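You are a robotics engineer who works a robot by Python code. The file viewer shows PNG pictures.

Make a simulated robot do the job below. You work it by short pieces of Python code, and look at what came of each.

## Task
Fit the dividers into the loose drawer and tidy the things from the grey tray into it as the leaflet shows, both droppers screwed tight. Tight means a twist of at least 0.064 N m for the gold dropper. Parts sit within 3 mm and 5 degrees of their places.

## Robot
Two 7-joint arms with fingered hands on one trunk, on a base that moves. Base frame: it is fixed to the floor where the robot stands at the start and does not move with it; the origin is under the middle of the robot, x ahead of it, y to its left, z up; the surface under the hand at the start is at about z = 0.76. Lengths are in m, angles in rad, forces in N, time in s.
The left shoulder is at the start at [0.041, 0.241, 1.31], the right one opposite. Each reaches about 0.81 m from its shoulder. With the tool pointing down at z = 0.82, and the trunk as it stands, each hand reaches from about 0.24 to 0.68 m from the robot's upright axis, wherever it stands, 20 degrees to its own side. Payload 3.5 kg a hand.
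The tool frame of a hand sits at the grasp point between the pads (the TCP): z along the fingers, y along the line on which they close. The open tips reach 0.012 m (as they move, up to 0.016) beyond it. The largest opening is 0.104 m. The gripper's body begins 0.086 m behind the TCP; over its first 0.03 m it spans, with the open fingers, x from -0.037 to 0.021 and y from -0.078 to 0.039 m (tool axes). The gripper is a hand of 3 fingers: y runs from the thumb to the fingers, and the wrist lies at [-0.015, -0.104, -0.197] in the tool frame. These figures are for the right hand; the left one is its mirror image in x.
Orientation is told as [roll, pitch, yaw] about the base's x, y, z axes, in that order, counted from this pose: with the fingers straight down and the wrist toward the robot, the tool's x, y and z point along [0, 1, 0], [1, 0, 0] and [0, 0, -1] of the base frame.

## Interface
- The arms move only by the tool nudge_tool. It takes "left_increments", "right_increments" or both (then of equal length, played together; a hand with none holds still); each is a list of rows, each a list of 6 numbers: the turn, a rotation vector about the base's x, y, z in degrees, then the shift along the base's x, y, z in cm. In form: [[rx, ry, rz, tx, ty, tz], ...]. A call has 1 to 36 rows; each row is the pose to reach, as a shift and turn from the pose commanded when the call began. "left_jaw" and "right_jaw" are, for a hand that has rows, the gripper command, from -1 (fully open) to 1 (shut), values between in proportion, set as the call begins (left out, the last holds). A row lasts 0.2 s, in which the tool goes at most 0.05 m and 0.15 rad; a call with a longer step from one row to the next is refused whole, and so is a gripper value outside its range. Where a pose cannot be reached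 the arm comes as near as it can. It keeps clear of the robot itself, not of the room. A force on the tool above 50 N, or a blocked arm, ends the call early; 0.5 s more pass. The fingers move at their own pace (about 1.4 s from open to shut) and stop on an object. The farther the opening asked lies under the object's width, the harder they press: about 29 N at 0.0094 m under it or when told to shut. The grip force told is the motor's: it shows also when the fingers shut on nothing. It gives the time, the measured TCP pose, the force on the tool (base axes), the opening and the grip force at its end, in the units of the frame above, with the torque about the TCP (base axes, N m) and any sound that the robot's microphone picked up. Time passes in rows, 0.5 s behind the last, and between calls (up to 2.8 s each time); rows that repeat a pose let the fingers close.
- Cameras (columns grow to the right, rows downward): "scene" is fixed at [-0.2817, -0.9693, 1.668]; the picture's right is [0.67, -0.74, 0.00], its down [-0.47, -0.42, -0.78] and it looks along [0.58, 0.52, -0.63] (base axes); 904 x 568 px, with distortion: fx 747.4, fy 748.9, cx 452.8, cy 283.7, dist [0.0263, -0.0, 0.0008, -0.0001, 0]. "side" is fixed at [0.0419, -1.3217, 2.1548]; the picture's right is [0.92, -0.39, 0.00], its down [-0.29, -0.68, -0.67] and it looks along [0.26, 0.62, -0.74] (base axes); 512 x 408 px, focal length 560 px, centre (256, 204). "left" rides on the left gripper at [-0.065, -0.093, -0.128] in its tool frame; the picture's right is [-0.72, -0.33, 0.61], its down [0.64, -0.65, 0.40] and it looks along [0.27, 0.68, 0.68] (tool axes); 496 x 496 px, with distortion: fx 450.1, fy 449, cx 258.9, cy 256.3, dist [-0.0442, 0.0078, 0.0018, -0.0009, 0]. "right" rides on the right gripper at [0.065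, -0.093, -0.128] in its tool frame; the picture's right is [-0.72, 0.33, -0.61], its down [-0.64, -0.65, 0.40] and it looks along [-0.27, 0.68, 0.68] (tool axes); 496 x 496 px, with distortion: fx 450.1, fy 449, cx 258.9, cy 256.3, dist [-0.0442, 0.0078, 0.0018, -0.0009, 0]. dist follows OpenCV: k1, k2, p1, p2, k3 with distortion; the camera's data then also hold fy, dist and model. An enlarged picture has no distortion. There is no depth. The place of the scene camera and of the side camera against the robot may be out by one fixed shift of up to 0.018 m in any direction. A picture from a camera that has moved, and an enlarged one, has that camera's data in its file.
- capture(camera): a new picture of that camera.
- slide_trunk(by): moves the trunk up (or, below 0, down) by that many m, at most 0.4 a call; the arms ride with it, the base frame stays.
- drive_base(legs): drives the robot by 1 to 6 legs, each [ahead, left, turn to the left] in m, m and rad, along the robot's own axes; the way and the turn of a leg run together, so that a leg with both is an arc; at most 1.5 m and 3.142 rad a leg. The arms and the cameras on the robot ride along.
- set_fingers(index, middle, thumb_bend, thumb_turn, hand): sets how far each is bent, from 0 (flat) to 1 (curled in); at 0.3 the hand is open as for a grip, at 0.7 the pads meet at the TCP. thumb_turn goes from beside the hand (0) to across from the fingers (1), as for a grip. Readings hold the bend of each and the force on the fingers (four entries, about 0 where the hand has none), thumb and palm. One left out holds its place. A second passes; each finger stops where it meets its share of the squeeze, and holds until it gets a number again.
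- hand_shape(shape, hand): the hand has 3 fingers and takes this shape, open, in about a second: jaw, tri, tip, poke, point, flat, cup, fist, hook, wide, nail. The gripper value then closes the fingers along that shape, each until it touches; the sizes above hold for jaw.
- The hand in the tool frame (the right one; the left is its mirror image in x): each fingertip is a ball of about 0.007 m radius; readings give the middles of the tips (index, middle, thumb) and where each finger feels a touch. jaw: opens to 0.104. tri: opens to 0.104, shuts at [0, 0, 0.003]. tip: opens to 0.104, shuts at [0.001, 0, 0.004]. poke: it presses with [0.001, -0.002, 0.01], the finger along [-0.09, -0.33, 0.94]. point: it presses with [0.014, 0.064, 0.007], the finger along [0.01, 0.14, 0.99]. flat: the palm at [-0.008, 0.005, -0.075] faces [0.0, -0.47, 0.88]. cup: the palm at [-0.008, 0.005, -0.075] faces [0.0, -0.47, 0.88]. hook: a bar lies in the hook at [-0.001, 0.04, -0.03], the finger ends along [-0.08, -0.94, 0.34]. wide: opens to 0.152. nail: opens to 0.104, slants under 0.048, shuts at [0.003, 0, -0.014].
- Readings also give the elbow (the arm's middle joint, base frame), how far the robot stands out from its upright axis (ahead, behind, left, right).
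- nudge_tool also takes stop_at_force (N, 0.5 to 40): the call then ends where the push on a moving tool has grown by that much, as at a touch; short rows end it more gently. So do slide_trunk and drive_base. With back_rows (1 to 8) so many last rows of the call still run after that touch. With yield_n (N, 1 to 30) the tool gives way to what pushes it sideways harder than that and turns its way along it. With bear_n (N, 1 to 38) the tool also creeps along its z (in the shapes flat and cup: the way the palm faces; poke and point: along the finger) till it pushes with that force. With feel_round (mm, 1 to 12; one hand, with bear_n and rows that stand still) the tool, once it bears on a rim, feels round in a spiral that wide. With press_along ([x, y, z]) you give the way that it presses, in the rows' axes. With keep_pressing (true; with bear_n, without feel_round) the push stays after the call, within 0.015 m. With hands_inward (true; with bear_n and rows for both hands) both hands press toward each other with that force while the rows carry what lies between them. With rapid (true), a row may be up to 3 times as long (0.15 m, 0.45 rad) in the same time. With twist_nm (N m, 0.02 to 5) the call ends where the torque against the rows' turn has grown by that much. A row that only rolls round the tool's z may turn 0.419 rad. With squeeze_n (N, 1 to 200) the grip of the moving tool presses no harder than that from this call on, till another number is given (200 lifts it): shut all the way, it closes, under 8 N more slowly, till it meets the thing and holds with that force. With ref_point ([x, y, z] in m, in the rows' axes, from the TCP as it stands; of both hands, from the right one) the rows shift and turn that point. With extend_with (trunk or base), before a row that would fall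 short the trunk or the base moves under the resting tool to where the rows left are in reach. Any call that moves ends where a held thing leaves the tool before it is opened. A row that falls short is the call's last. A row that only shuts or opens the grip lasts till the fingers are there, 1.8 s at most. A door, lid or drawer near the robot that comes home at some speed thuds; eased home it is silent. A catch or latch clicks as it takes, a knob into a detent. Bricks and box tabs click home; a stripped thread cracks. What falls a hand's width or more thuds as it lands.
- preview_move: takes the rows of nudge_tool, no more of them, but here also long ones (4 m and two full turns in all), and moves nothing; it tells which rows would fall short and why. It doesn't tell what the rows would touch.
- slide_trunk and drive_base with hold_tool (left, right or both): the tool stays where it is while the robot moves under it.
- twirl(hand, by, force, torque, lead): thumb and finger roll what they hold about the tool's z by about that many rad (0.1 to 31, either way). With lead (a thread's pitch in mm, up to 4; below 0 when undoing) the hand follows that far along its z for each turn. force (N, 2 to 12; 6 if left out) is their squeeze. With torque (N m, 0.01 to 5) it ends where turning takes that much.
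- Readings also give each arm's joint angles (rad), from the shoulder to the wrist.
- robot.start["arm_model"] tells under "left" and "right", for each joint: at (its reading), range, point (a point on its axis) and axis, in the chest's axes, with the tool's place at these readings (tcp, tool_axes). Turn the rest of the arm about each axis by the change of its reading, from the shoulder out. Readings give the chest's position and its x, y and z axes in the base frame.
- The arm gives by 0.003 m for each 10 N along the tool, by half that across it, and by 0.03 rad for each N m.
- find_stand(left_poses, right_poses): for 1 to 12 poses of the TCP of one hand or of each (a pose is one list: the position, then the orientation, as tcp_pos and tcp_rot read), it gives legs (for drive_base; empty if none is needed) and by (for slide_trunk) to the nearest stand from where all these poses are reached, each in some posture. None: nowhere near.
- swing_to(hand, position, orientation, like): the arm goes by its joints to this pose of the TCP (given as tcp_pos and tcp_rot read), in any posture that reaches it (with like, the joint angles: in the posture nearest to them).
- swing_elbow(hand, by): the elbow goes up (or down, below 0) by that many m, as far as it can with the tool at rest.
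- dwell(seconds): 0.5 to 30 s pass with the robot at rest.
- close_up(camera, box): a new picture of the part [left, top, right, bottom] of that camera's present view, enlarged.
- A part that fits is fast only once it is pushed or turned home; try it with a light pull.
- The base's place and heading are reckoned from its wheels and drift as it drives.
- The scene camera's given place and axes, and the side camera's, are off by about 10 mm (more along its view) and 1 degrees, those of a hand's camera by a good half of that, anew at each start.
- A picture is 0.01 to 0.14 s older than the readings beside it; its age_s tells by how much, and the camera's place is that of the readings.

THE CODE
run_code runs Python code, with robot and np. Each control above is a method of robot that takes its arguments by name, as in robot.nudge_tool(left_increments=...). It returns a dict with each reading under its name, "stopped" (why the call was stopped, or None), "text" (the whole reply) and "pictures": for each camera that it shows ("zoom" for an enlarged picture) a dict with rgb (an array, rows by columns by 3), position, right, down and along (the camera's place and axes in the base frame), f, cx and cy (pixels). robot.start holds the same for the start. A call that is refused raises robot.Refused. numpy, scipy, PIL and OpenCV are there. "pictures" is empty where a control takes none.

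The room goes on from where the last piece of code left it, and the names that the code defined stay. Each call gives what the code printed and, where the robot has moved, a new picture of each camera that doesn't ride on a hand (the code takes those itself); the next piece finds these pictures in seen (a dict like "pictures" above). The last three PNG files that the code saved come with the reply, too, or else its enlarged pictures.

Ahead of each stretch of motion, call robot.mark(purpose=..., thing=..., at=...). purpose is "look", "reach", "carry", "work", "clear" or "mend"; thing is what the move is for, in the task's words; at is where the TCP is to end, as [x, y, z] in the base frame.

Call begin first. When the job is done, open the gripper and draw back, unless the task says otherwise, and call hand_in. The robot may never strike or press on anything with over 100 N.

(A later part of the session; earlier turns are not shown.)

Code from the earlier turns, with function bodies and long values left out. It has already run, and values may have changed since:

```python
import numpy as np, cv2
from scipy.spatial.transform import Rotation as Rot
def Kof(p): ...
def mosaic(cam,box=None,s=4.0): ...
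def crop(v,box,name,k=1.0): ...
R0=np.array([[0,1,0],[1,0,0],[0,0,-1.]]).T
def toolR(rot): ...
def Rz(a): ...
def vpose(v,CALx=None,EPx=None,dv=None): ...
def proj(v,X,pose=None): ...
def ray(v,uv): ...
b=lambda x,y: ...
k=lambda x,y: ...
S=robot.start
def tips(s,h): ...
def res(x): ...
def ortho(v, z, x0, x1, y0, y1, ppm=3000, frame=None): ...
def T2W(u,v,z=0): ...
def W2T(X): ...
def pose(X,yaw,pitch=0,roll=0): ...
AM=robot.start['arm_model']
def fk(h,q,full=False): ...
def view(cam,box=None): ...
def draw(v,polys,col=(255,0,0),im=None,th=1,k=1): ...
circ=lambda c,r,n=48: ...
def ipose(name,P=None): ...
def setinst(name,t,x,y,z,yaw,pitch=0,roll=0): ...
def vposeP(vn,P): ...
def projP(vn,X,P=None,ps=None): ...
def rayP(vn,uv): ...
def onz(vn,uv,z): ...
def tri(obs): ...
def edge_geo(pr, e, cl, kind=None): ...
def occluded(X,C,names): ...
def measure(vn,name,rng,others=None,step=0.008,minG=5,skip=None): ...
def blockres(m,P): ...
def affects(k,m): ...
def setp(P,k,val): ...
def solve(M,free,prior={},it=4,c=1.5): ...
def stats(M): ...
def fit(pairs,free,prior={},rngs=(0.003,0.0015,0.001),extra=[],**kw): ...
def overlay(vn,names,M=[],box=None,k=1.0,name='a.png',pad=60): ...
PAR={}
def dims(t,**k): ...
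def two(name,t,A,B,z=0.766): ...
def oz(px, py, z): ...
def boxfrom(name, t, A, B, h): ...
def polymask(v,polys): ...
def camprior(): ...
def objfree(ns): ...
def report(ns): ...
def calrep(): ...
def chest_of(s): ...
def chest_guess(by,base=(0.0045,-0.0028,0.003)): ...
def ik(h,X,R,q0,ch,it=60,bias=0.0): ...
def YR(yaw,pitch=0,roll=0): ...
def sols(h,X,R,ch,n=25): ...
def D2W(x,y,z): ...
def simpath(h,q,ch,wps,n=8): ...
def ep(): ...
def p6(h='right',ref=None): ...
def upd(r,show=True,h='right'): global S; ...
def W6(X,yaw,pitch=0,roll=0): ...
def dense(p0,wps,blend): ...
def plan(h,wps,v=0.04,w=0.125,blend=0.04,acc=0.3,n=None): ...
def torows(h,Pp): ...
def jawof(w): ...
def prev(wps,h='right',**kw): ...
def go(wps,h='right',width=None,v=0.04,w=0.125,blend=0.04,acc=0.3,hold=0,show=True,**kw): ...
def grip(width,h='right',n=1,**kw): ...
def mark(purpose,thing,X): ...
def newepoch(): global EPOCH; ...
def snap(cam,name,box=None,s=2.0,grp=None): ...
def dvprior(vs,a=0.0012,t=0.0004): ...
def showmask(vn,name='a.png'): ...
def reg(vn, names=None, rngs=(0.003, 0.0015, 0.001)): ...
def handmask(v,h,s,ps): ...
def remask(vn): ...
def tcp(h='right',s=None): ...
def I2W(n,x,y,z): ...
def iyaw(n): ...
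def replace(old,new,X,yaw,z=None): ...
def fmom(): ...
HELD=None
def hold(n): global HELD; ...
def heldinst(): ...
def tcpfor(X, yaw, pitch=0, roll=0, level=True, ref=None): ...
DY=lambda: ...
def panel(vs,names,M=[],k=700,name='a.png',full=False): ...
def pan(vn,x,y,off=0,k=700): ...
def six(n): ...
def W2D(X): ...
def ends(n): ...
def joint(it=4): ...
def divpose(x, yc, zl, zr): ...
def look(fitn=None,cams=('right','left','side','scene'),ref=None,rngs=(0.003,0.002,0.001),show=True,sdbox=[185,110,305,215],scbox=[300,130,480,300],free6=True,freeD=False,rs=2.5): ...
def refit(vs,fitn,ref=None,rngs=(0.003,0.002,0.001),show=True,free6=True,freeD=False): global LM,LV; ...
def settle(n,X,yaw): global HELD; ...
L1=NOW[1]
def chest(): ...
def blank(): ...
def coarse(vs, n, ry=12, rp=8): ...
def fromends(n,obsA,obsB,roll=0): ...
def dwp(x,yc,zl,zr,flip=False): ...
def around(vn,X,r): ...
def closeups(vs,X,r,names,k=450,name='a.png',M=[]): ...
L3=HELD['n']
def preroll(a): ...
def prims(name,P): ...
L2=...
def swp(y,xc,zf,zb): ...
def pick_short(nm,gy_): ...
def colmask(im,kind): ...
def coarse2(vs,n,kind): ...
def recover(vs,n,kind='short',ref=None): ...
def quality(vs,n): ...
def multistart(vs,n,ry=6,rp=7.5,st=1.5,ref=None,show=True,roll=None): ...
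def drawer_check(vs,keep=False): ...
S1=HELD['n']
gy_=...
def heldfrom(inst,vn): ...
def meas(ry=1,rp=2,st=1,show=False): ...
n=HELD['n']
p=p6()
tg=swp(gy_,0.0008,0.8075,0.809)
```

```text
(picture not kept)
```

```python
n=HELD['n']; multistart(LV,n,ry=4,rp=4,st=0.8,show=True); print(quality(LV,n)); print('in hand',HELD['t']*1000,np.degrees(Rot.from_matrix(HELD['R']).as_euler('xyz')))
keep=dict(HELD)
for inst,vn in(('S2_3','r39'),('S2_7','r43'),('S2_8','r44'),('S2_9','r45')):
    heldfrom(inst,vn); print(inst,np.round(-HELD['R'].T@HELD['t']*1000,1),np.round(np.degrees(Rot.from_matrix(HELD['R']).as_euler('xyz')),1))
HELD.update(keep); print('now',np.round(-HELD['R'].T@HELD['t']*1000,1))
```

```text
best scores [149, 149, 149, 149, 132, 130] 31
r46/D:143,0.13 r46/S2_10:49,0.04 l46/D:335,0.17 l46/S2_10:97,0.04 sd46/D:160,0.24 sc46/D:75,0.22 sc46/S2_10:33,0.09
r46 dv [ 0.41  0.97 -0.34 -0.2   1.81 -1.37]
S2_10 ends (drawer frame, mm) [-115.8 -118.5  824.2] [116.1 -95.9 804.1] ypr [ 5.57  4.93 -1.5 ]
154.58271335892206
in hand [74.3121 -5.964  22.1279] [175.4479  -1.2924 178.4936]
S2_3 [73.3 -0.2 25.1] [ 177.2    2.8 -175. ]
S2_7 [74.2  0.6 24.9] [ 177.3    4.1 -175.7]
S2_8 [72.8  0.5 25.6] [176.7   2.  179.8]
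S2_9 [71.5  0.7 25.4] [174.7   0.  176.2]
now [73.9  2.1 24. ]
at 116 s; pictures: a.png
```

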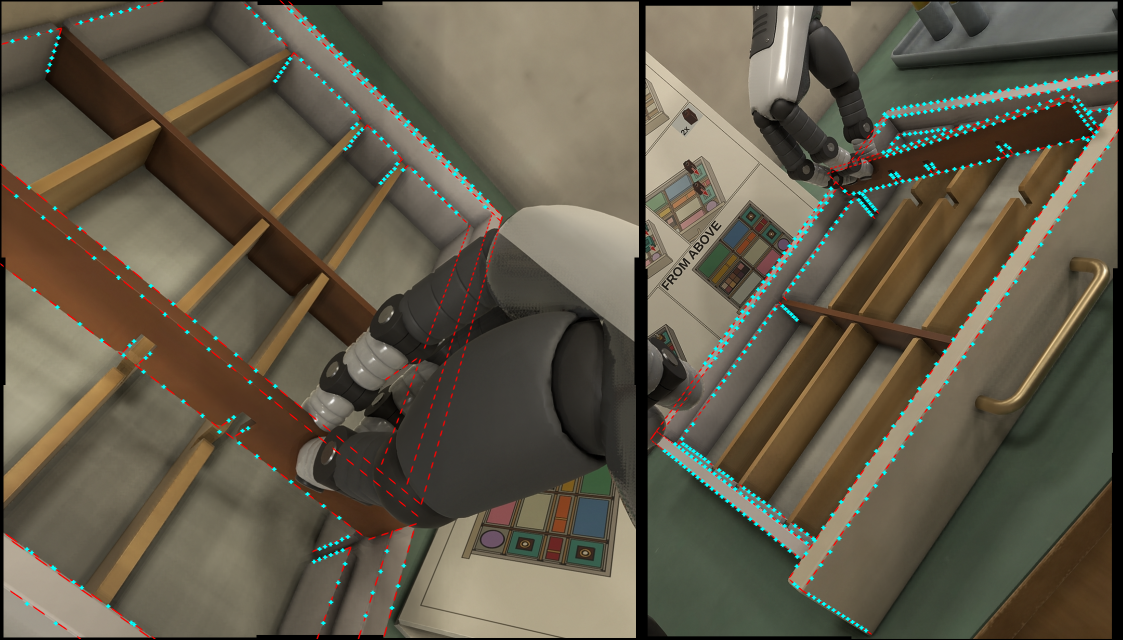

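```python
p=p6(); d=W2D(p[:3]); print(d*1000,p[3:]); X=D2W(d[0]-0.0015,gy_+0.0005,d[2])
go([W6(X,88.1,-3.0,3.4)],v=0.001,w=0.02,hold=3); print(S.get('right_mean force'))
look(scbox=[300,170,480,310],show=False); n=HELD['n']; setinst(n,'short',*D2W(0,gy_-0.003,0.809),np.radians(DY()+2),np.radians(1.5),0); multistart(LV,n,ry=5,rp=4,st=0.8,show=False); print(quality(LV,n),W2D(p6()[:3])*1000); blank()
```

```text
[ 75.2413 -97.1356 831.7319] [87.7289 -2.9432  3.7235]
t=117.3 right [ 0.6119 -0.0653  0.8344] [87.87 -2.98  3.5 ] w=0.2 gf 29.0 F [-2.3, -0.3, -0.4] M [0.08, 0.04, 0.04] elb [0.3985, -0.3128, 1.0784] stop: None
  | left_mean force: [0.22, -0.14, -0.2] | right_mean force: [-1.88, 1.14, -0.19] | right_touch: [[0.0059, 0.0017, 0.003], [-0.014, 0.0021, 0.003], [0.0, -0.0027, 0.0027]] | right joints allow a turn about the tool's z of: [3.491, -0.524]
[-1.88, 1.14, -0.19]
r47/D:136,0.10 r47/S2_11:36,0.40 l47/D:325,0.18 l47/S2_11:35,0.43 sd47/D:157,0.24 sc47/D:73,0.23 sc47/S2_11:17,0.28
r47 dv [ 1.36  0.2   1.87 -1.4   1.52 -0.65]
best scores [143, 143, 142, 141, 136, 125] 28
r47/D:136,0.12 r47/S2_11:51,0.04 l47/D:348,0.16 l47/S2_11:94,0.05 sd47/D:157,0.24 sc47/D:73,0.23 sc47/S2_11:31,0.09
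r47 dv [ 0.02  0.5   0.71 -1.55  1.47 -0.27]
S2_11 ends (drawer frame, mm) [-116.6 -108.7  816.2] [116.9 -99.8 806. ] ypr [ 2.16  2.51 -0.14]
152.49894463865195 [  73.3681 -100.9944  834.1338]
at 117 s; pictures: scene, side, a.png
```

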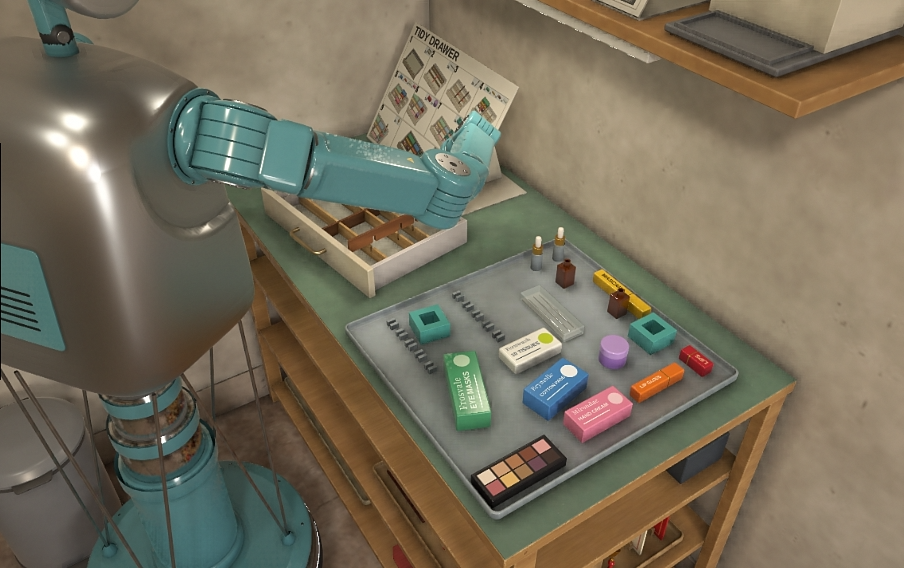

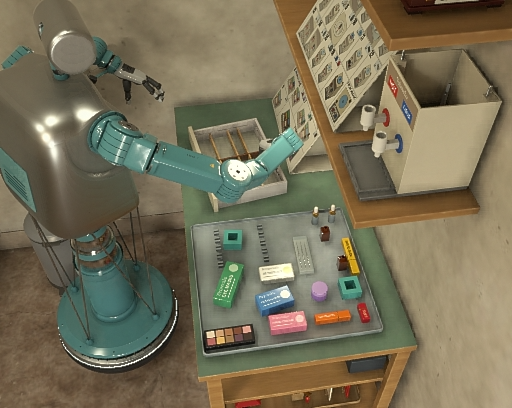

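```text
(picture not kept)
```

```python
p=p6(); d=W2D(p[:3]); X=D2W(d[0]-0.0016,d[1]+0.0012,d[2]-0.004)
mark('carry','short divider',swp(gy_,0,0.77,0.77)); go([W6(X,p[3]-0.2,p[4],p[5]-0.3)],v=0.0015,w=0.02,hold=3); print(S.get('right_mean force'))
def meas2(x0,ry=4,rp=4):
    look(scbox=[300,170,480,310],show=False); n=HELD['n']; setinst(n,'short',*D2W(0,gy_+x0[0],x0[1]),np.radians(DY()+x0[2]),np.radians(x0[3]),0); multistart(LV,n,ry=ry,rp=rp,st=0.8,show=False); print(quality(LV,n),W2D(p6()[:3])*1000); blank()
meas2((0,0.805,0.5,0))
```

```text
t=118.8 right [ 0.6116 -0.0636  0.8299] [87.87 -2.92  2.75] w=0.2 gf 29.2 F [-1.1, -0.8, 0.5] M [0.01, -0.02, 0.0] elb [0.398, -0.315, 1.0763] stop: None
  | left_mean force: [-0.02, 0.36, -0.25] | right_mean force: [-0.24, 0.02, -0.15] | right_touch: [[0.0061, 0.0022, 0.003], [-0.0119, 0.0021, 0.0029], [-0.0002, -0.003, 0.0024]] | right joints allow a turn about the tool's z of: [3.491, -0.698]
[-0.24, 0.02, -0.15]
r48/D:130,0.09 r48/S2_12:50,0.02 l48/D:355,0.17 l48/S2_12:85,0.03 sd48/D:159,0.24 sc48/D:72,0.20 sc48/S2_12:26,0.07
r48 dv [-1.56  1.07  0.22 -0.66  0.95 -0.53]
best scores [143, 143, 142, 141, 109, 83] 23
r48/D:130,0.09 r48/S2_12:50,0.03 l48/D:356,0.17 l48/S2_12:86,0.03 sd48/D:159,0.24 sc48/D:72,0.20 sc48/S2_12:26,0.08
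r48 dv [-1.53  1.08  0.24 -0.65  0.95 -0.54]
S2_12 ends (drawer frame, mm) [-116.6 -106.8  805.9] [117.2 -99.5 803.5] ypr [ 1.78  0.59 -0.49]
143.76727011054078 [ 73.846  -99.7607 829.3645]
at 119 s; pictures: scene, side, a.png
```

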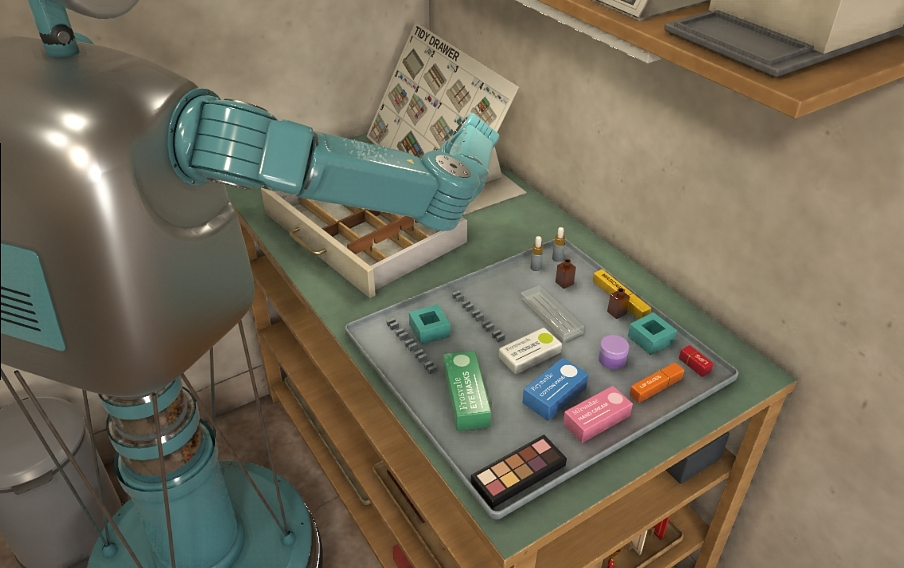

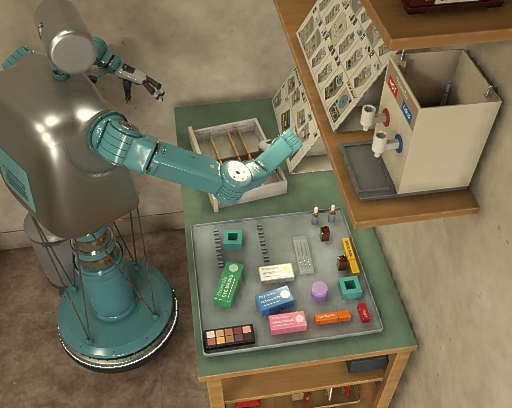

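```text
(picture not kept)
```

```python
tg=swp(gy_,0.0003,0.8025,0.8035); print(tg-p6()); go([tg],v=0.0015,w=0.012,hold=2); print(S.get('right_mean force')); meas2((0,0.803,0,-0.2),2.4,2.4)
```

```text
[-0.0002  0.0013 -0.0006 -1.7346 -0.4582 -0.85  ]
t=120.3 right [ 0.611  -0.062   0.8283] [86.15 -3.5   2.01] w=0.3 gf 29.1 F [1.4, 0.0, 0.6] M [-0.01, 0.01, 0.02] elb [0.3937, -0.3202, 1.0749] stop: None
  | left_mean force: [0.08, 0.12, -0.16] | right_mean force: [1.15, 0.07, -0.13] | right_touch: [[0.0061, 0.0021, 0.0026], [-0.0108, 0.0023, 0.0026], [0.0001, -0.003, 0.0029]] | right joints allow a turn about the tool's z of: [3.491, -0.698]
[1.15, 0.07, -0.13]
r49/D:128,0.09 r49/S2_13:48,0.02 l49/D:358,0.17 l49/S2_13:84,0.04 sd49/D:152,0.25 sc49/D:67,0.20 sc49/S2_13:21,0.11
r49 dv [-1.59  0.82 -0.31 -0.53  0.68 -1.6 ]
best scores [135, 134, 134, 130, 125, 109] 43
r49/D:128,0.09 r49/S2_13:48,0.03 l49/D:356,0.18 l49/S2_13:84,0.04 sd49/D:152,0.25 sc49/D:67,0.20 sc49/S2_13:21,0.11
r49 dv [-1.57  0.86 -0.28 -0.52  0.68 -1.6 ]
S2_13 ends (drawer frame, mm) [-117.5 -102.3  804.5] [116.4 -98.2 802.4] ypr [0.99 0.53 0.09]
134.46063751425862 [ 73.2467 -98.4787 826.697 ]
at 120 s; pictures: scene, side, a.png
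```

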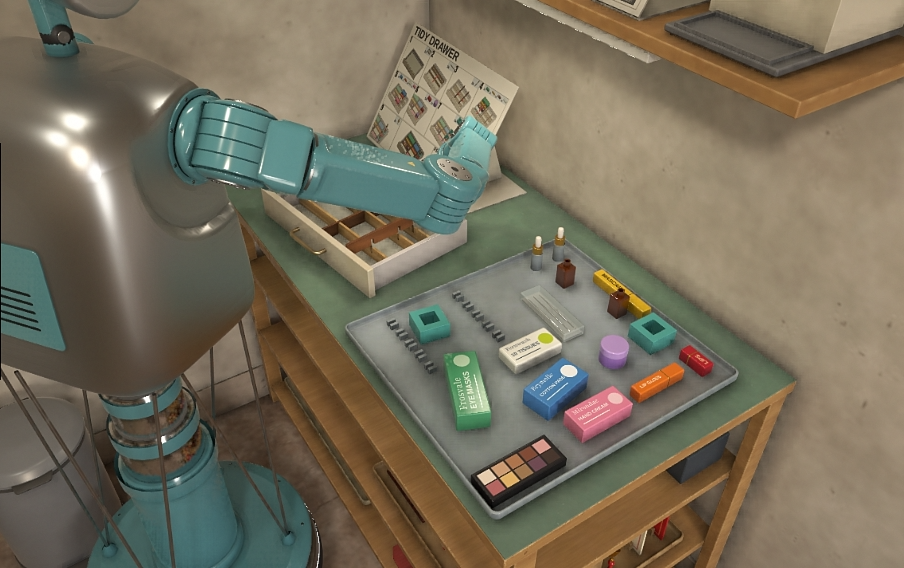

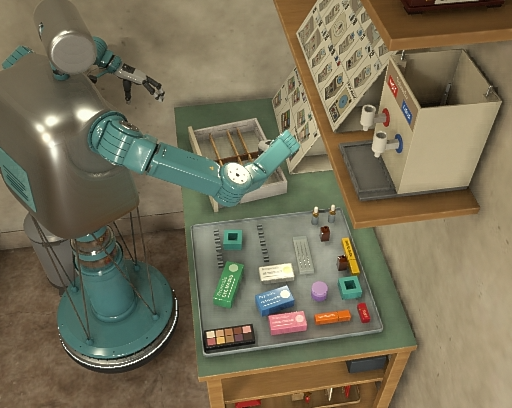

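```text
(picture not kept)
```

```python
p=p6(); d=W2D(p[:3]); X=D2W(d[0]+0.0012,d[1]-0.0004,d[2]); go([W6(X,*p[3:])],v=0.0015,hold=2); print(S.get('right_mean force')); meas2((0,0.802,0,-0.2),1.6,1.6)
```

```text
t=121.0 right [ 0.6128 -0.0624  0.8287] [86.15 -3.5   2.01] w=0.9 gf 29.2 F [-0.7, 0.3, -0.2] M [0.01, -0.02, -0.02] elb [0.3937, -0.3202, 1.0749] stop: None
  | left_mean force: [-0.02, -0.2, -0.34] | right_mean force: [-0.36, 0.29, -0.07] | right_touch: [[0.0049, 0.002, 0.0031], [-0.0064, 0.0016, 0.0033], [0.0002, -0.003, 0.0037]] | right joints allow a turn about the tool's z of: [3.491, -0.698]
[-0.36, 0.29, -0.07]
r50/D:133,0.09 r50/S2_14:48,0.03 l50/D:356,0.17 l50/S2_14:85,0.04 sd50/D:152,0.25 sc50/D:67,0.19 sc50/S2_14:23,0.13
r50 dv [-1.47  0.77 -0.4  -0.45  0.63 -1.63]
best scores [139, 136, 104, 86, 75, 74] 38
r50/D:132,0.10 r50/S2_14:48,0.03 l50/D:357,0.18 l50/S2_14:85,0.04 sd50/D:152,0.25 sc50/D:67,0.19 sc50/S2_14:23,0.14
r50 dv [-1.35  0.67 -0.26 -0.44  0.64 -1.66]
S2_14 ends (drawer frame, mm) [-116.6 -105.7  802.7] [117.3 -98.3 802.8] ypr [ 1.81 -0.03  0.92]
138.32781477035167 [ 75.1637 -98.731  827.0355]
at 121 s; pictures: scene, side, a.png
```

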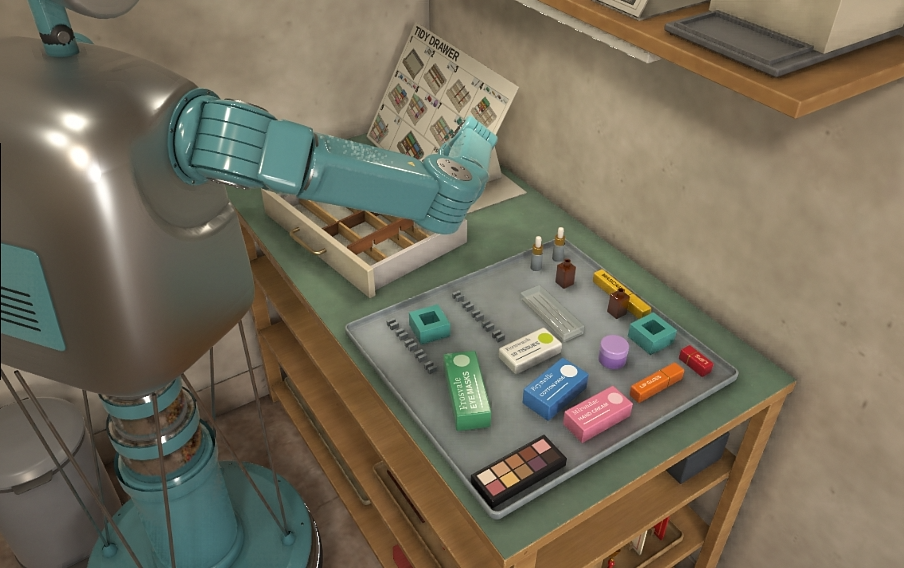

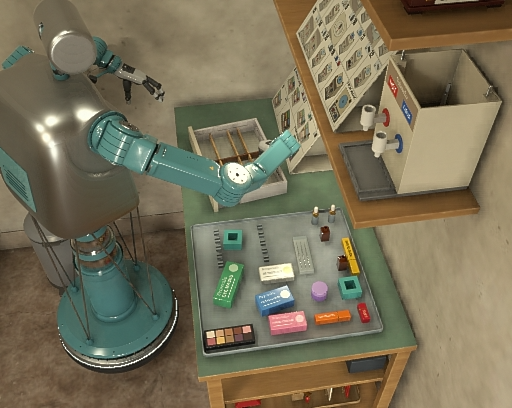

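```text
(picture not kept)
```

```python
p=p6(); d=W2D(p[:3]); ax=Rz(np.radians(DY()))@[0,1,0]
def turned(p,dyaw,dpit,dX):
    R=Rz(np.radians(dyaw))@Rot.from_rotvec(ax*np.radians(dpit)).as_matrix()@YR(*p[3:]); r,q,y=np.degrees(Rot.from_matrix(R@R0.T).as_euler('xyz'))
    return W6(p[:3]+Rz(np.radians(DY()))@np.array(dX),p[3]+(y-p[3]+180)%360-180,q,r)
go([turned(p,-1.0,-1.5,[0.0001,0,-0.001]),turned(p,-2.5,-2.3,[0.0,0,-0.002])],v=0.001,w=0.01,blend=0.0003,hold=2); print(S.get('right_mean force')); meas2((0,0.798,0,-1.2),2.4,2.4)
```

```text
t=123.3 right [ 0.6124 -0.0629  0.8272] [83.8  -3.32  0.06] w=0.6 gf 29.1 F [-0.9, 0.0, -0.1] M [0.02, 0.03, -0.02] elb [0.3901, -0.3276, 1.0756] stop: None
  | left_mean force: [-0.13, -0.23, -0.22] | right_mean force: [-2.51, 0.54, 0.12] | right_touch: [[0.0061, 0.0018, 0.0037], [-0.0079, 0.0015, 0.0031], [0.0016, -0.0037, 0.0028]] | right joints allow a turn about the tool's z of: [3.491, -0.873]
[-2.51, 0.54, 0.12]
r51/D:126,0.13 r51/S2_15:46,0.11 l51/D:359,0.16 l51/S2_15:81,0.04 sd51/D:152,0.25 sc51/D:61,0.22 sc51/S2_15:19,0.33
r51 dv [-2.4   1.62  0.36 -1.39  1.17 -0.44]
best scores [110, 108, 106, 93, 85, 78] 31
r51/D:126,0.13 r51/S2_15:46,0.11 l51/D:360,0.16 l51/S2_15:80,0.05 sd51/D:152,0.25 sc51/D:61,0.22 sc51/S2_15:19,0.31
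r51 dv [-2.37  1.48  0.39 -1.39  1.17 -0.45]
S2_15 ends (drawer frame, mm) [-116.9  -98.7  801. ] [117.1 -99.6 801.5] ypr [-0.24 -0.12  1.95]
111.54787409554226 [ 73.811  -98.8394 826.7547]
at 123 s; pictures: scene, side, a.png
```

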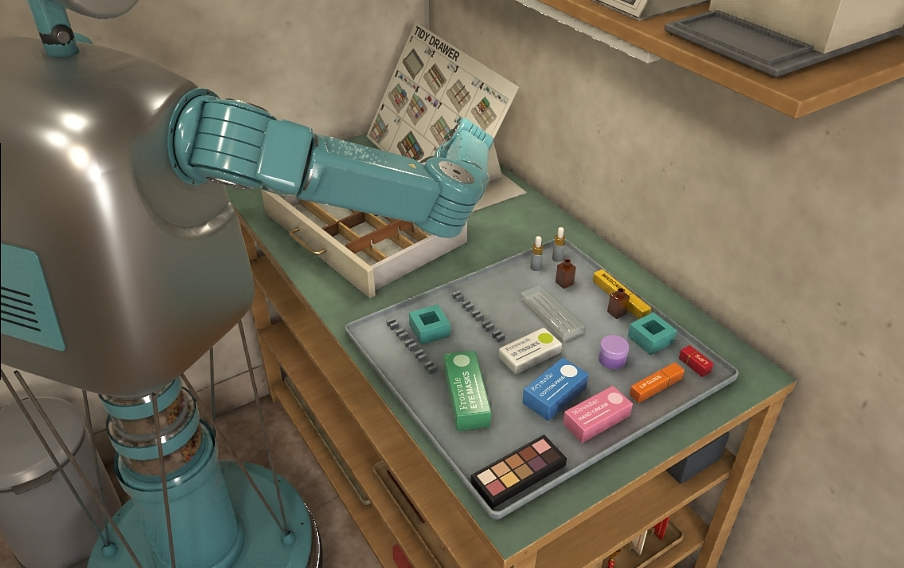

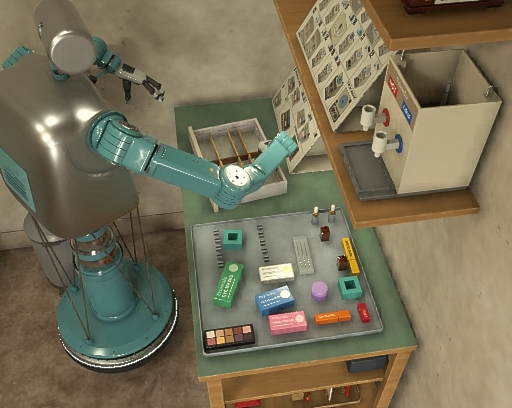

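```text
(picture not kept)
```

```python
p=p6(); go([turned(p,0,0,[-0.0005,0,-0.008])],v=0.002,hold=2,stop_at_force=6); print(S.get('right_mean force')); meas2((0,0.790,0,-1.5),0.8,3.2)
```

```text
t=125.2 right [ 0.6117 -0.0619  0.8196] [83.91 -3.32  0.11] w=0.6 gf 28.7 F [-1.4, 0.5, 0.0] M [0.0, 0.0, 0.03] elb [0.387, -0.3266, 1.0712] stop: None
  | left_mean force: [0.09, -0.06, -0.15] | right_mean force: [-0.24, 0.46, 0.33] | right_touch: [[0.0061, 0.0014, 0.0031], [-0.0097, 0.0008, 0.0036], [0.0014, -0.0028, 0.0026]] | right joints allow a turn about the tool's z of: [3.491, -0.873]
[-0.24, 0.46, 0.33]
r52/D:117,0.15 r52/S2_16:39,0.15 l52/D:353,0.17 l52/S2_16:77,0.05 sd52/D:152,0.25 sc52/D:61,0.23 sc52/S2_16:12,1.38
r52 dv [ 1.88 -0.37 -0.1   0.25  0.85 -1.21]
best scores [120, 65, 64, 55, 52, 41] 19
r52/D:117,0.14 r52/S2_16:48,0.04 l52/D:354,0.17 l52/S2_16:79,0.04 sd52/D:152,0.25 sc52/D:61,0.23 sc52/S2_16:19,0.13
r52 dv [ 1.59 -0.09 -0.33  0.21  0.82 -1.12]
S2_16 ends (drawer frame, mm) [-117.1  -94.9  799.5] [116.7 -99.1 791.9] ypr [-1.05  1.87  3.5 ]
126.80462923115061 [ 74.6425 -98.0936 818.4848]
at 125 s; pictures: scene, side, a.png
```

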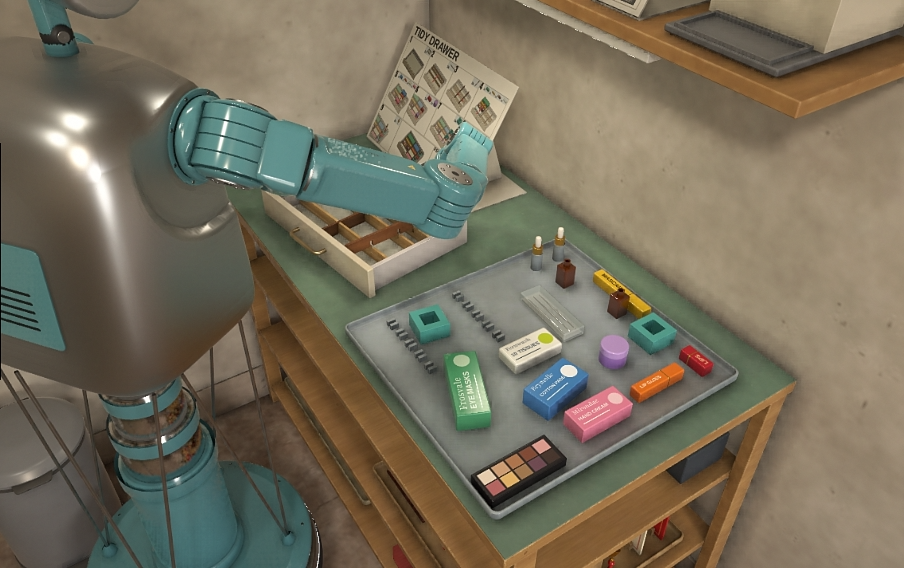

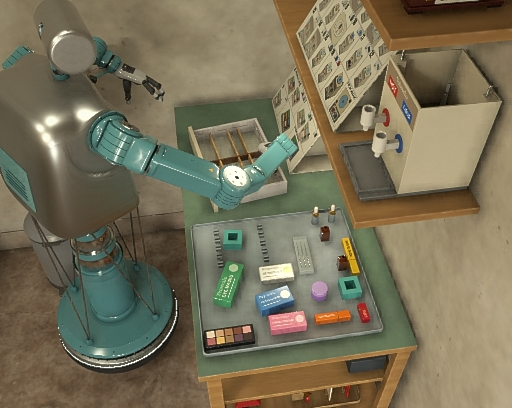

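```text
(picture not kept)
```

```python
p=p6(); R=Rz(np.radians(1.3))@Rot.from_rotvec(Rz(np.radians(DY()))@[1,0,0]*np.radians(-2.5)).as_matrix()@YR(*p[3:]); r_,q_,y_=np.degrees(Rot.from_matrix(R@R0.T).as_euler('xyz'))
go([W6(p[:3]+Rz(np.radians(DY()))@[0.0002,0,0],y_,q_,r_)],w=0.012,hold=2); print(S.get('right_mean force')); meas2((0,0.791,0,-0.5),1.6,3.2)
```

```text
t=126.6 right [ 0.6113 -0.0619  0.8194] [85.06 -0.8  -0.06] w=0.5 gf 28.6 F [-1.5, 0.7, -0.9] M [0.05, 0.03, 0.02] elb [0.3917, -0.3209, 1.0732] stop: None
  | left_mean force: [-0.34, -0.01, 0.12] | right_mean force: [-1.95, 0.03, -0.21] | right_touch: [[0.0048, 0.0017, 0.0028], [-0.0098, 0.001, 0.0029], [0.0001, -0.003, 0.0031]] | right joints allow a turn about the tool's z of: [3.491, -0.698]
[-1.95, 0.03, -0.21]
r53/D:115,0.11 r53/S2_17:48,0.02 l53/D:355,0.17 l53/S2_17:56,0.27 sd53/D:157,0.25 sc53/D:66,0.21 sc53/S2_17:22,0.17
r53 dv [ 0.58 -0.33  1.39 -0.17  0.45 -0.11]
best scores [131, 129, 129, 129, 128, 123] 28
r53/D:116,0.11 r53/S2_17:48,0.02 l53/D:356,0.18 l53/S2_17:77,0.05 sd53/D:157,0.25 sc53/D:66,0.21 sc53/S2_17:22,0.07
r53 dv [ 0.07 -0.19  1.   -0.28  0.42  0.05]
S2_17 ends (drawer frame, mm) [-116.9  -98.5  796.6] [117.  -99.5 792.1] ypr [-0.22  1.12  1.17]
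131.14009235743163 [ 73.8028 -98.5805 819.4499]
at 127 s; pictures: scene, side, a.png
```

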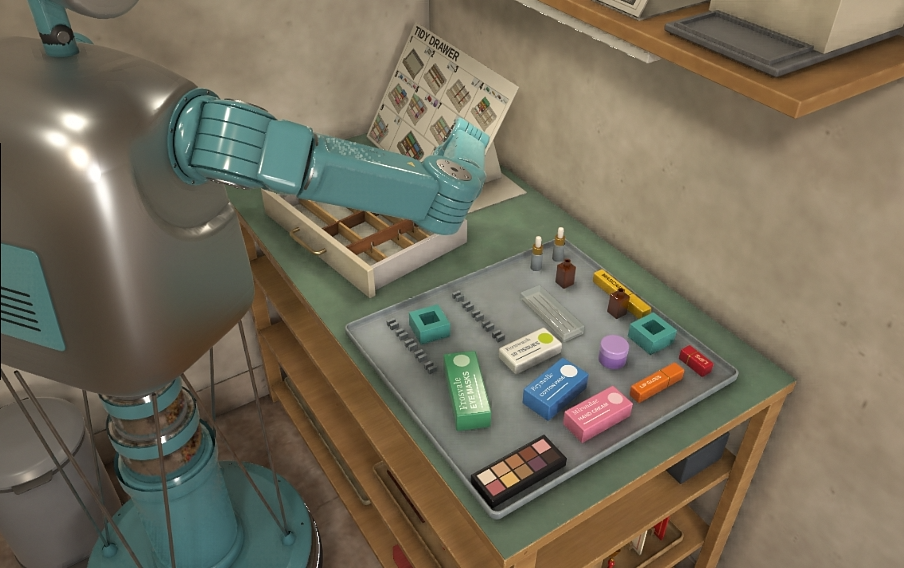

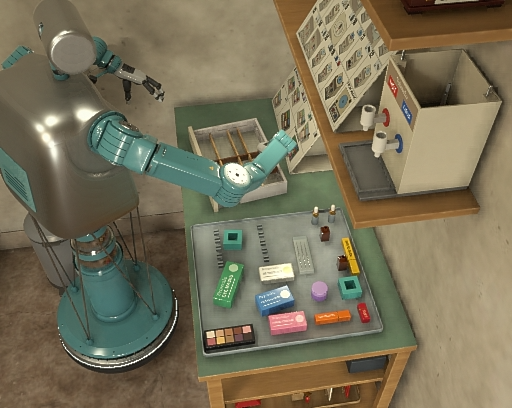

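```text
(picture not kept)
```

```python
p=p6(); go([turned(p,0.15,-3.0,[-0.0003,-0.0004,-0.006])],v=0.002,w=0.02,hold=2,stop_at_force=5); print(S.get('right_mean force')); meas2((0,0.786,0,-1),0,4)
n=HELD['n']
if abs(np.degrees(PAR[n+':pitch']))<3 and I2W(n,-0.117,0,0)[2]<0.792:
    p=p6(); zb=I2W(n,0.072,0,0)[2]; go([turned(p,0,0,[0,0,0.7675-zb])],v=0.004,stop_at_force=8); meas2((0,0.771,0,0),0,1.6)
```

```text
t=128.0 right [ 0.6103 -0.0612  0.8146] [85.17 -0.74 -3.09] w=0.5 gf 29.2 F [-2.4, 1.0, 1.1] M [0.04, 0.02, 0.03] elb [0.3868, -0.3293, 1.0739] stop: None
  | left_mean force: [0.31, -0.39, 0.52] | right_mean force: [-3.22, 1.25, 0.8] | right_touch: [[0.0058, 0.002, 0.0031], [-0.0101, 0.0015, 0.0026], [0.0002, -0.0031, 0.004]] | right joints allow a turn about the tool's z of: [3.665, -0.873]
[-3.22, 1.25, 0.8]
r54/D:105,0.14 r54/S2_18:47,0.02 l54/D:350,0.18 l54/S2_18:64,0.07 sd54/D:151,0.25 sc54/D:61,0.19 sc54/S2_18:18,0.06
r54 dv [-1.3  -0.02  0.71  0.06 -0.68 -0.86]
best scores [112, 111, 110, 35, 29, 28] 28
r54/D:104,0.14 r54/S2_18:47,0.02 l54/D:350,0.18 l54/S2_18:64,0.07 sd54/D:151,0.25 sc54/D:61,0.19 sc54/S2_18:18,0.06
r54 dv [-1.28 -0.1   0.59  0.07 -0.67 -0.88]
S2_18 ends (drawer frame, mm) [-116.4  -98.9  784.1] [117.5 -99.5 788.9] ypr [-0.16 -1.18  0.88]
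112.59561902268753 [ 73.2029 -99.039  813.7207]
t=129.5 right [ 0.6108 -0.0617  0.7953] [85.23 -0.69 -3.21] w=0.5 gf 29.4 F [-3.2, 1.7, 4.4] M [-0.02, 0.03, -0.04] elb [0.3847, -0.3191, 1.0666] stop: None
  | right_touch: [[0.0054, 0.0019, 0.0027], [-0.0098, 0.002, 0.0032], [0.0003, -0.0035, 0.0023]] | right joints allow a turn about the tool's z of: [3.491, -0.873]
r55/D:95,0.08 r55/S2_19:46,0.02 l55/D:341,0.18 l55/S2_19:49,0.04 sd55/D:149,0.25 sc55/D:59,0.18 sc55/S2_19:16,0.07
r55 dv [-1.28 -1.09  0.61 -0.15  0.84  0.43]
best scores [106, 106, 105, 60, 26] 105
r55/D:95,0.07 r55/S2_19:46,0.01 l55/D:341,0.18 l55/S2_19:49,0.04 sd55/D:149,0.25 sc55/D:59,0.18 sc55/S2_19:16,0.07
r55 dv [-1.23 -1.06  0.51 -0.13  0.84  0.4 ]
S2_19 ends (drawer frame, mm) [-116.7  -99.2  769.6] [117.3 -99.5 769.8] ypr [-0.07 -0.04  0.13]
107.24458707672343 [ 73.3874 -97.9971 795.7042]
at 130 s; pictures: scene, side, a.png
```

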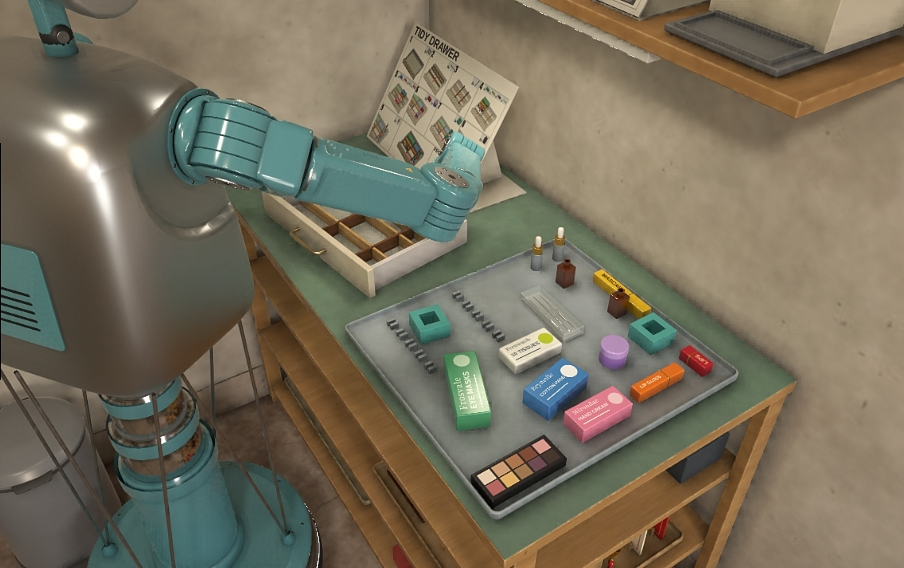

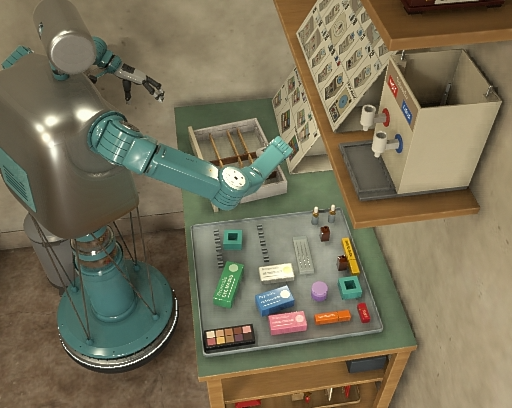

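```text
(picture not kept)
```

```python
S2=HELD['n']; print(W2D(I2W(S2,0,0,0)))
a,b_,tl=PAR['drawer.a'],PAR['drawer.b'],PAR['drawer.tl']; t2=0.0026
xs=[-a+tl-t2,PAR['drawer.gx1'],PAR['drawer.gx2'],PAR['drawer.gx3'],a-tl+t2]; ys=[b_-tl+t2,PAR['drawer.gy1'],PAR['drawer.gy2'],-b_+tl-t2]
RX=[(xs[i]+xs[i+1])/2 for i in(3,2,1,0)]; CY=[(ys[i]+ys[i+1])/2 for i in range(3)]; print(np.array(RX)*1000,np.array(CY)*1000)
print('leaflet rows',[round(117.5+9-(v-38)/4*(244/244.5),1) for v in(213.5,425.5,637,891.5)],'cols',[round(176.7-(u-40)/4*(353.4/350.7),1) for u in(380,906,1267)])
SLOT=dict(green=(0,0),mascara=(1,0),palette=(2,0),clear=(3,0),blue=(0,1),gloss=(1,1),tissue=(2,1),pink=(3,1),lips=(1,2),jar=(3,2),tealA=(0,2),tealB=(2,2))
def slot(k,z=0.7696): r,c=SLOT[k]; return D2W(RX[r],CY[c],z)
def chest_guess(by,base):
    Q=Rz(base[2]); return Q@np.array([0.0208-by*0.237,0,1.3125+by])+[base[0],base[1],0],Q@Rot.from_euler('y',0.0586-by*0.635).as_matrix()
def at(n,z): X=ipose(n)[1].copy(); X[2]=z; return X
d=DY()
PH2={'green':(at('green0',0.80),141.5),'greenP':(slot('green',0.83),d),'masc':(at('mascara0',0.79),-15),'mascP':(slot('mascara',0.81),d),'pal':(at('palette0',0.785),76),'palP':(slot('palette',0.81),d),
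'clear':(at('clear0',0.785),73),'clearP':(slot('clear',0.82),d+90),'blue':(at('blue0',0.80),88),'gloss':(at('gloss0',0.787),75.5),'tis':(at('tissue0',0.79),75.5),'pink':(at('pink0',0.795),75.5),'pinkL':(at('pink0',0.795),165.5),'pinkLP':(slot('pink',0.81),d+90),
'lips':(at('lips0',0.79),-14),'lipsP':(slot('lips',0.81),d+180),'jar':(at('jar0',0.80),-30),'tealA':(at('tealA1',0.80),-24),'tealB':(at('tealB0',0.8),-14.6),'botA':(at('botA0',0.81),-15),'dropB':(at('dropB0',0.815),-15),'tealP':(slot('tealA',0.83),d)}
def reachrow(u,v,hd,by,n=8):
    B=T2W(u,v); ch=chest_guess(by,(B[0],B[1],np.radians(hd))); sh=ch[0]+ch[1]@[0.02,-0.2405,0]; s=''
    for k_,(X,y) in PH2.items():
        w=X+YR(y)@[-0.015,-0.104,-0.197]; dist=np.linalg.norm(w-sh); o=[q for q in sols('right',X,YR(y),ch,n) if q[2][2]>0.92] if dist<0.58 else []
        s+=' %s %.2f/%s'%(k_,dist,'%.1f'%o[0][0] if o else '--')
    print((u,v,hd,by),s)
for st in[(-0.28,0.47,30,-0.2),(-0.28,0.44,35,-0.2),(-0.28,0.36,25,-0.2)]: reachrow(*st)
print('base now',W2T([S['robot x, y, heading'][0],S['robot x, y, heading'][1],0]),S['left_elbow'],S['left_joint angles'],S['stands out'])
blank()
```

```text
[ 0.0003 -0.0994  0.7697]
[ 82.3959  29.4232 -23.572  -86.4644] [  90.8387  -41.9082 -132.7469]
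leaflet rows [82.7, 29.8, -22.9, -86.4] cols [91.0, -41.5, -132.4]
(-0.28, 0.47, 30, -0.2)  green 0.31/0.1 greenP 0.54/0.4 masc 0.46/1.0 mascP 0.51/0.4 pal 0.42/0.1 palP 0.49/0.3 clear 0.45/0.6 clearP 0.44/-- blue 0.44/0.2 gloss 0.59/-- tis 0.39/0.4 pink 0.49/0.3 pinkL 0.49/0.5 pinkLP 0.34/-- lips 0.51/0.8 lipsP 0.52/0.0 jar 0.36/0.5 tealA 0.16/-- tealB 0.45/0.6 botA 0.39/0.6 dropB 0.44/0.7 tealP 0.37/0.3
(-0.28, 0.44, 35, -0.2)  green 0.30/0.2 greenP 0.54/0.5 masc 0.45/0.7 mascP 0.52/0.4 pal 0.41/0.0 palP 0.50/0.3 clear 0.44/0.6 clearP 0.44/-- blue 0.42/0.2 gloss 0.57/0.4 tis 0.38/0.4 pink 0.48/0.2 pinkL 0.48/0.5 pinkLP 0.35/-- lips 0.50/0.7 lipsP 0.52/0.0 jar 0.35/0.4 tealA 0.16/-- tealB 0.44/0.6 botA 0.38/0.6 dropB 0.43/0.7 tealP 0.37/0.3
(-0.28, 0.36, 25, -0.2)  green 0.30/0.2 greenP 0.66/-- masc 0.47/0.8 mascP 0.64/-- pal 0.32/0.1 palP 0.62/-- clear 0.44/0.9 clearP 0.56/0.2 blue 0.38/0.5 gloss 0.53/0.6 tis 0.36/0.5 pink 0.42/0.4 pinkL 0.45/0.3 pinkLP 0.45/-- lips 0.47/0.9 lipsP 0.61/-- jar 0.34/0.4 tealA 0.25/0.0 tealB 0.43/0.8 botA 0.43/0.5 dropB 0.49/0.6 tealP 0.48/0.4
base now [-0.3162  0.5872  0.    ] [-0.0092, 0.4912, 1.0282] [0.555, 0.857, -0.52, 2.505, 0.967, -1.255, 0.241] [0.581, 0.24, 0.532, 0.514]
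at 130 s; pictures: a.png
```

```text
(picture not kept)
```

```python
RG=np.array(AM['right']['range']); _m=AM['right']; _P=np.array(_m['point']); _A=np.array(_m['axis']); _A/=np.linalg.norm(_A,axis=1)[:,None]; _K=[np.array([[0,-a[2],a[1]],[a[2],0,-a[0]],[-a[1],a[0],0]]) for a in _A]
def fkr(q):
    R=np.eye(3); t=np.zeros(3); pts=np.zeros((7,3)); axs=np.zeros((7,3))
    for i in range(7):
        pts[i]=R@_P[i]+t; axs[i]=R@_A[i]; a=q[i]-_m['at'][i]; Q=np.eye(3)+np.sin(a)*_K[i]+(1-np.cos(a))*_K[i]@_K[i]; t=t+R@(_P[i]-Q@_P[i]); R=R@Q
    return R@_m['tcp']+t,R@np.array(_m['tool_axes']).T,pts,axs
def ikn(X,R,q0,ch,it=50):
    c,C=ch; Xc=C.T@(np.array(X)-c); Rc=C.T@R; q=np.array(q0,float)
    for k_ in range(it):
        x,r,p,a=fkr(q); E=Rc@r.T; e=np.r_[Xc-x,0.3*cv2.Rodrigues(E)[0].ravel()]; J=np.r_[np.cross(a,x-p).T,0.3*a.T]
        Ji=J.T@np.linalg.inv(J@J.T+1e-4*np.eye(6)); g=np.exp(-(q-RG[:,0])/0.3)-np.exp(-(RG[:,1]-q)/0.3)
        ez=(C@p[3]+c)[2]; gz=np.r_[(np.cross(a[:3],p[3]-p[:3])@C.T)[:,2],0,0,0,0]; g=g+gz*6*np.exp(-(ez-0.9)/0.05).clip(0,1)
        dq=Ji@e+((np.eye(7)-Ji@J)@g*0.25 if k_<it-8 else 0); q=np.clip(q+dq*min(1,0.4/(np.abs(dq).max()+1e-9)),RG[:,0],RG[:,1])
    return q,np.linalg.norm(e),C@p[3]+c
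SEEDS=[[0.6,1.0,-0.7,1.5,1.5,-1.1,-1.0],[1.2,0.3,-1.2,1.3,0.6,-1.2,0.3],[1.4,0.4,-1.5,1.0,1.9,-1.5,-2.0]]
def best(X,y,ch,pit=0):
    o=[]
    for s in SEEDS:
        q,e,el=ikn(X,YR(y,pit),s,ch)
        if e<1e-3: o.append((np.minimum(q-RG[:,0],RG[:,1]-q).min(),q,el))
    return max(o,key=lambda a:a[0]) if o else None
PH2['tealA']=(at('tealA1',0.80),66)
def reachrow(u,v,hd,by):
    B=T2W(u,v); ch=chest_guess(by,(B[0],B[1],np.radians(hd))); sh=ch[0]+ch[1]@[0.02,-0.2405,0]; s=''
    for k_,(X,y) in PH2.items():
        w=X+YR(y)@[-0.015,-0.104,-0.197]; dist=np.linalg.norm(w-sh); o=best(X,y,ch) if dist<0.58 else None
        s+=' %s %s'%(k_,('%.0f/%.1f%s'%(dist*100,o[0],'L' if o[2][2]<0.92 else '')) if o else '--')
    print((u,v,hd,by),s)
for st in[(-0.30,0.49,28,-0.18),(-0.285,0.48,26,-0.15),(-0.29,0.44,38,-0.17),(-0.29,0.42,42,-0.17),(-0.29,0.52,22,-0.17)]: reachrow(*st)
blank()
```

```text
(-0.3, 0.49, 28, -0.18)  green 35/0.4 greenP 55/0.5 masc 49/1.1 mascP 52/0.5 pal 45/0.5 palP 50/0.4 clear 48/0.4 clearP 45/0.8 blue 47/0.5 gloss -- tis 42/0.5 pink 52/0.7 pinkL -- pinkLP 36/0.5 lips 54/0.6 lipsP 54/0.3 jar 40/0.6 tealA 26/0.1 tealB 49/0.8 botA 42/0.8 dropB 47/0.9 tealP 39/0.5
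(-0.285, 0.48, 26, -0.15)  green 35/0.5 greenP 57/0.3 masc 49/1.2 mascP 55/0.4 pal 44/0.5 palP 52/0.4 clear 48/0.6 clearP 47/0.7 blue 46/0.5 gloss -- tis 42/0.4 pink 51/0.7 pinkL -- pinkLP 38/0.6 lips 54/0.7 lipsP 56/0.3 jar 40/0.7 tealA 27/0.1 tealB 48/0.9 botA 43/0.8 dropB 48/0.9 tealP 41/0.5
(-0.29, 0.44, 38, -0.17)  green 33/0.4 greenP 55/0.5 masc 47/0.9 mascP 52/0.5 pal 43/0.1 palP 50/0.4 clear 46/0.4 clearP 45/0.9 blue 44/0.6 gloss -- tis 40/0.5 pink 50/0.6 pinkL -- pinkLP 36/0.5 lips 52/0.8 lipsP 53/0.4 jar 38/0.5 tealA 24/0.0 tealB 46/0.7 botA 40/0.7 dropB 45/0.9 tealP 38/0.5
(-0.29, 0.42, 42, -0.17)  green 32/0.3 greenP 55/0.5 masc 46/0.8 mascP 53/0.5 pal 43/0.0 palP 50/0.4 clear 45/0.6 clearP 45/0.9 blue 44/0.6 gloss -- tis 39/0.5 pink 49/0.4 pinkL 49/0.0 pinkLP 35/0.5 lips 51/0.7 lipsP 53/0.4 jar 37/0.5 tealA 24/0.0 tealB 46/0.6 botA 40/0.7 dropB 44/0.9 tealP 38/0.4
(-0.29, 0.52, 22, -0.17)  green 36/0.5 greenP 54/0.4 masc 50/1.2 mascP 52/0.4 pal 46/0.6 palP 50/0.4 clear 49/0.7 clearP 45/0.8 blue 48/0.4 gloss -- tis 43/0.4 pink 53/0.3 pinkL -- pinkLP 36/0.5 lips 56/0.8 lipsP 54/0.3 jar 41/0.7 tealA 27/0.1 tealB 50/0.9 botA 43/0.8 dropB 47/0.9 tealP 39/0.6
at 130 s; pictures: a.png
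```

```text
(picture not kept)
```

```python
settle(S2,D2W(0.0002,-0.0994,0.7697),DY())
DIV=[L1,L2,L3,S1,S2]
p=p6(); mark('clear','short divider',p[:3]+[0,0,0.07]); grip(0.014)
def base_pose():
    c,C=chest(); hd=np.arctan2(-C[0,1],C[1,1]); pit=-np.arcsin(C[2,0]); X=c-Rz(hd)@[0.0208+(pit-0.0586)*0.373,0,0]; return X[0],X[1],hd
print(base_pose(),W2T([*base_pose()[:2],0]))
def legto(u,v,hd):
    x,y,h=base_pose(); B=T2W(u,v); dh=np.radians(hd)-h; d=Rz(h+dh/2).T@[B[0]-x,B[1]-y,0]; return [float(d[0]),float(d[1]),float(dh)]
def before(X,u,v,hd):   # where a riding point has to be now, to end at X after the drive
    x,y,h=base_pose(); B=T2W(u,v); return Rz(h-np.radians(hd))@(np.array(X)-[B[0],B[1],0])+[x,y,0]
SA=(-0.29,0.51,26); g=at('green0',0.935); gy=iyaw('green0')+90; gb=before(g,*SA); print(gb)
mark('reach','eye masks box',at('green0',0.81))
go([np.r_[p[:2],0.86,p[3:]],W6([(p[0]+gb[0])/2,(p[1]+gb[1])/2,0.925],110),W6(gb,gy-4)],v=[0.025,0.04,0.04],blend=0.04)
r=robot.drive_base(legs=[legto(*SA)]); newepoch(); upd(r); print(W2T([*base_pose()[:2],0]),np.degrees(base_pose()[2]),W2T(S['left_elbow']),p6('left'))
```

```text
t=131.6 right [ 0.6107 -0.0618  0.7956] [85.12 -0.57 -3.21] w=14.6 gf 0.0 F [-0.7, 0.1, 0.1] M [0.02, -0.02, -0.06] elb [0.3847, -0.3191, 1.0652] stop: None
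  | left_mean force: [0.0, -0.24, -0.15] | right_mean force: [-0.24, 0.24, 0.1] | right joints allow a turn about the tool's z of: [3.491, -0.873]
(np.float64(-0.001100009084287673), np.float64(0.0012656636273607018), np.float64(0.3779633823638014)) [-0.3181  0.593   0.    ]
[ 0.2995 -0.365   0.935 ]
t=135.4 right [ 0.3013 -0.3655  0.9319] [137.54  -0.17  -0.29] w=14.5 gf 0.0 F [-0.1, 0.3, -0.8] M [-0.01, 0.04, 0.02] elb [0.1867, -0.4802, 1.3153] stop: None
  | right joints allow a turn about the tool's z of: [2.094, -1.571]
t=136.3 right [ 0.3357 -0.4301  0.9316] [141.95  -0.46  -0.29] w=14.5 gf 0.1 F [0.4, -0.6, -0.2] M [0.03, 0.0, -0.01] elb [0.2343, -0.5493, 1.3158] stop: None
[-0.2894  0.5072  0.    ] 26.09715261557243 [-0.4556  0.9708  1.0286] [  0.2884   0.1823   0.9848 -25.6946 -11.6883   0.0573]
at 136 s; pictures: scene, side
```

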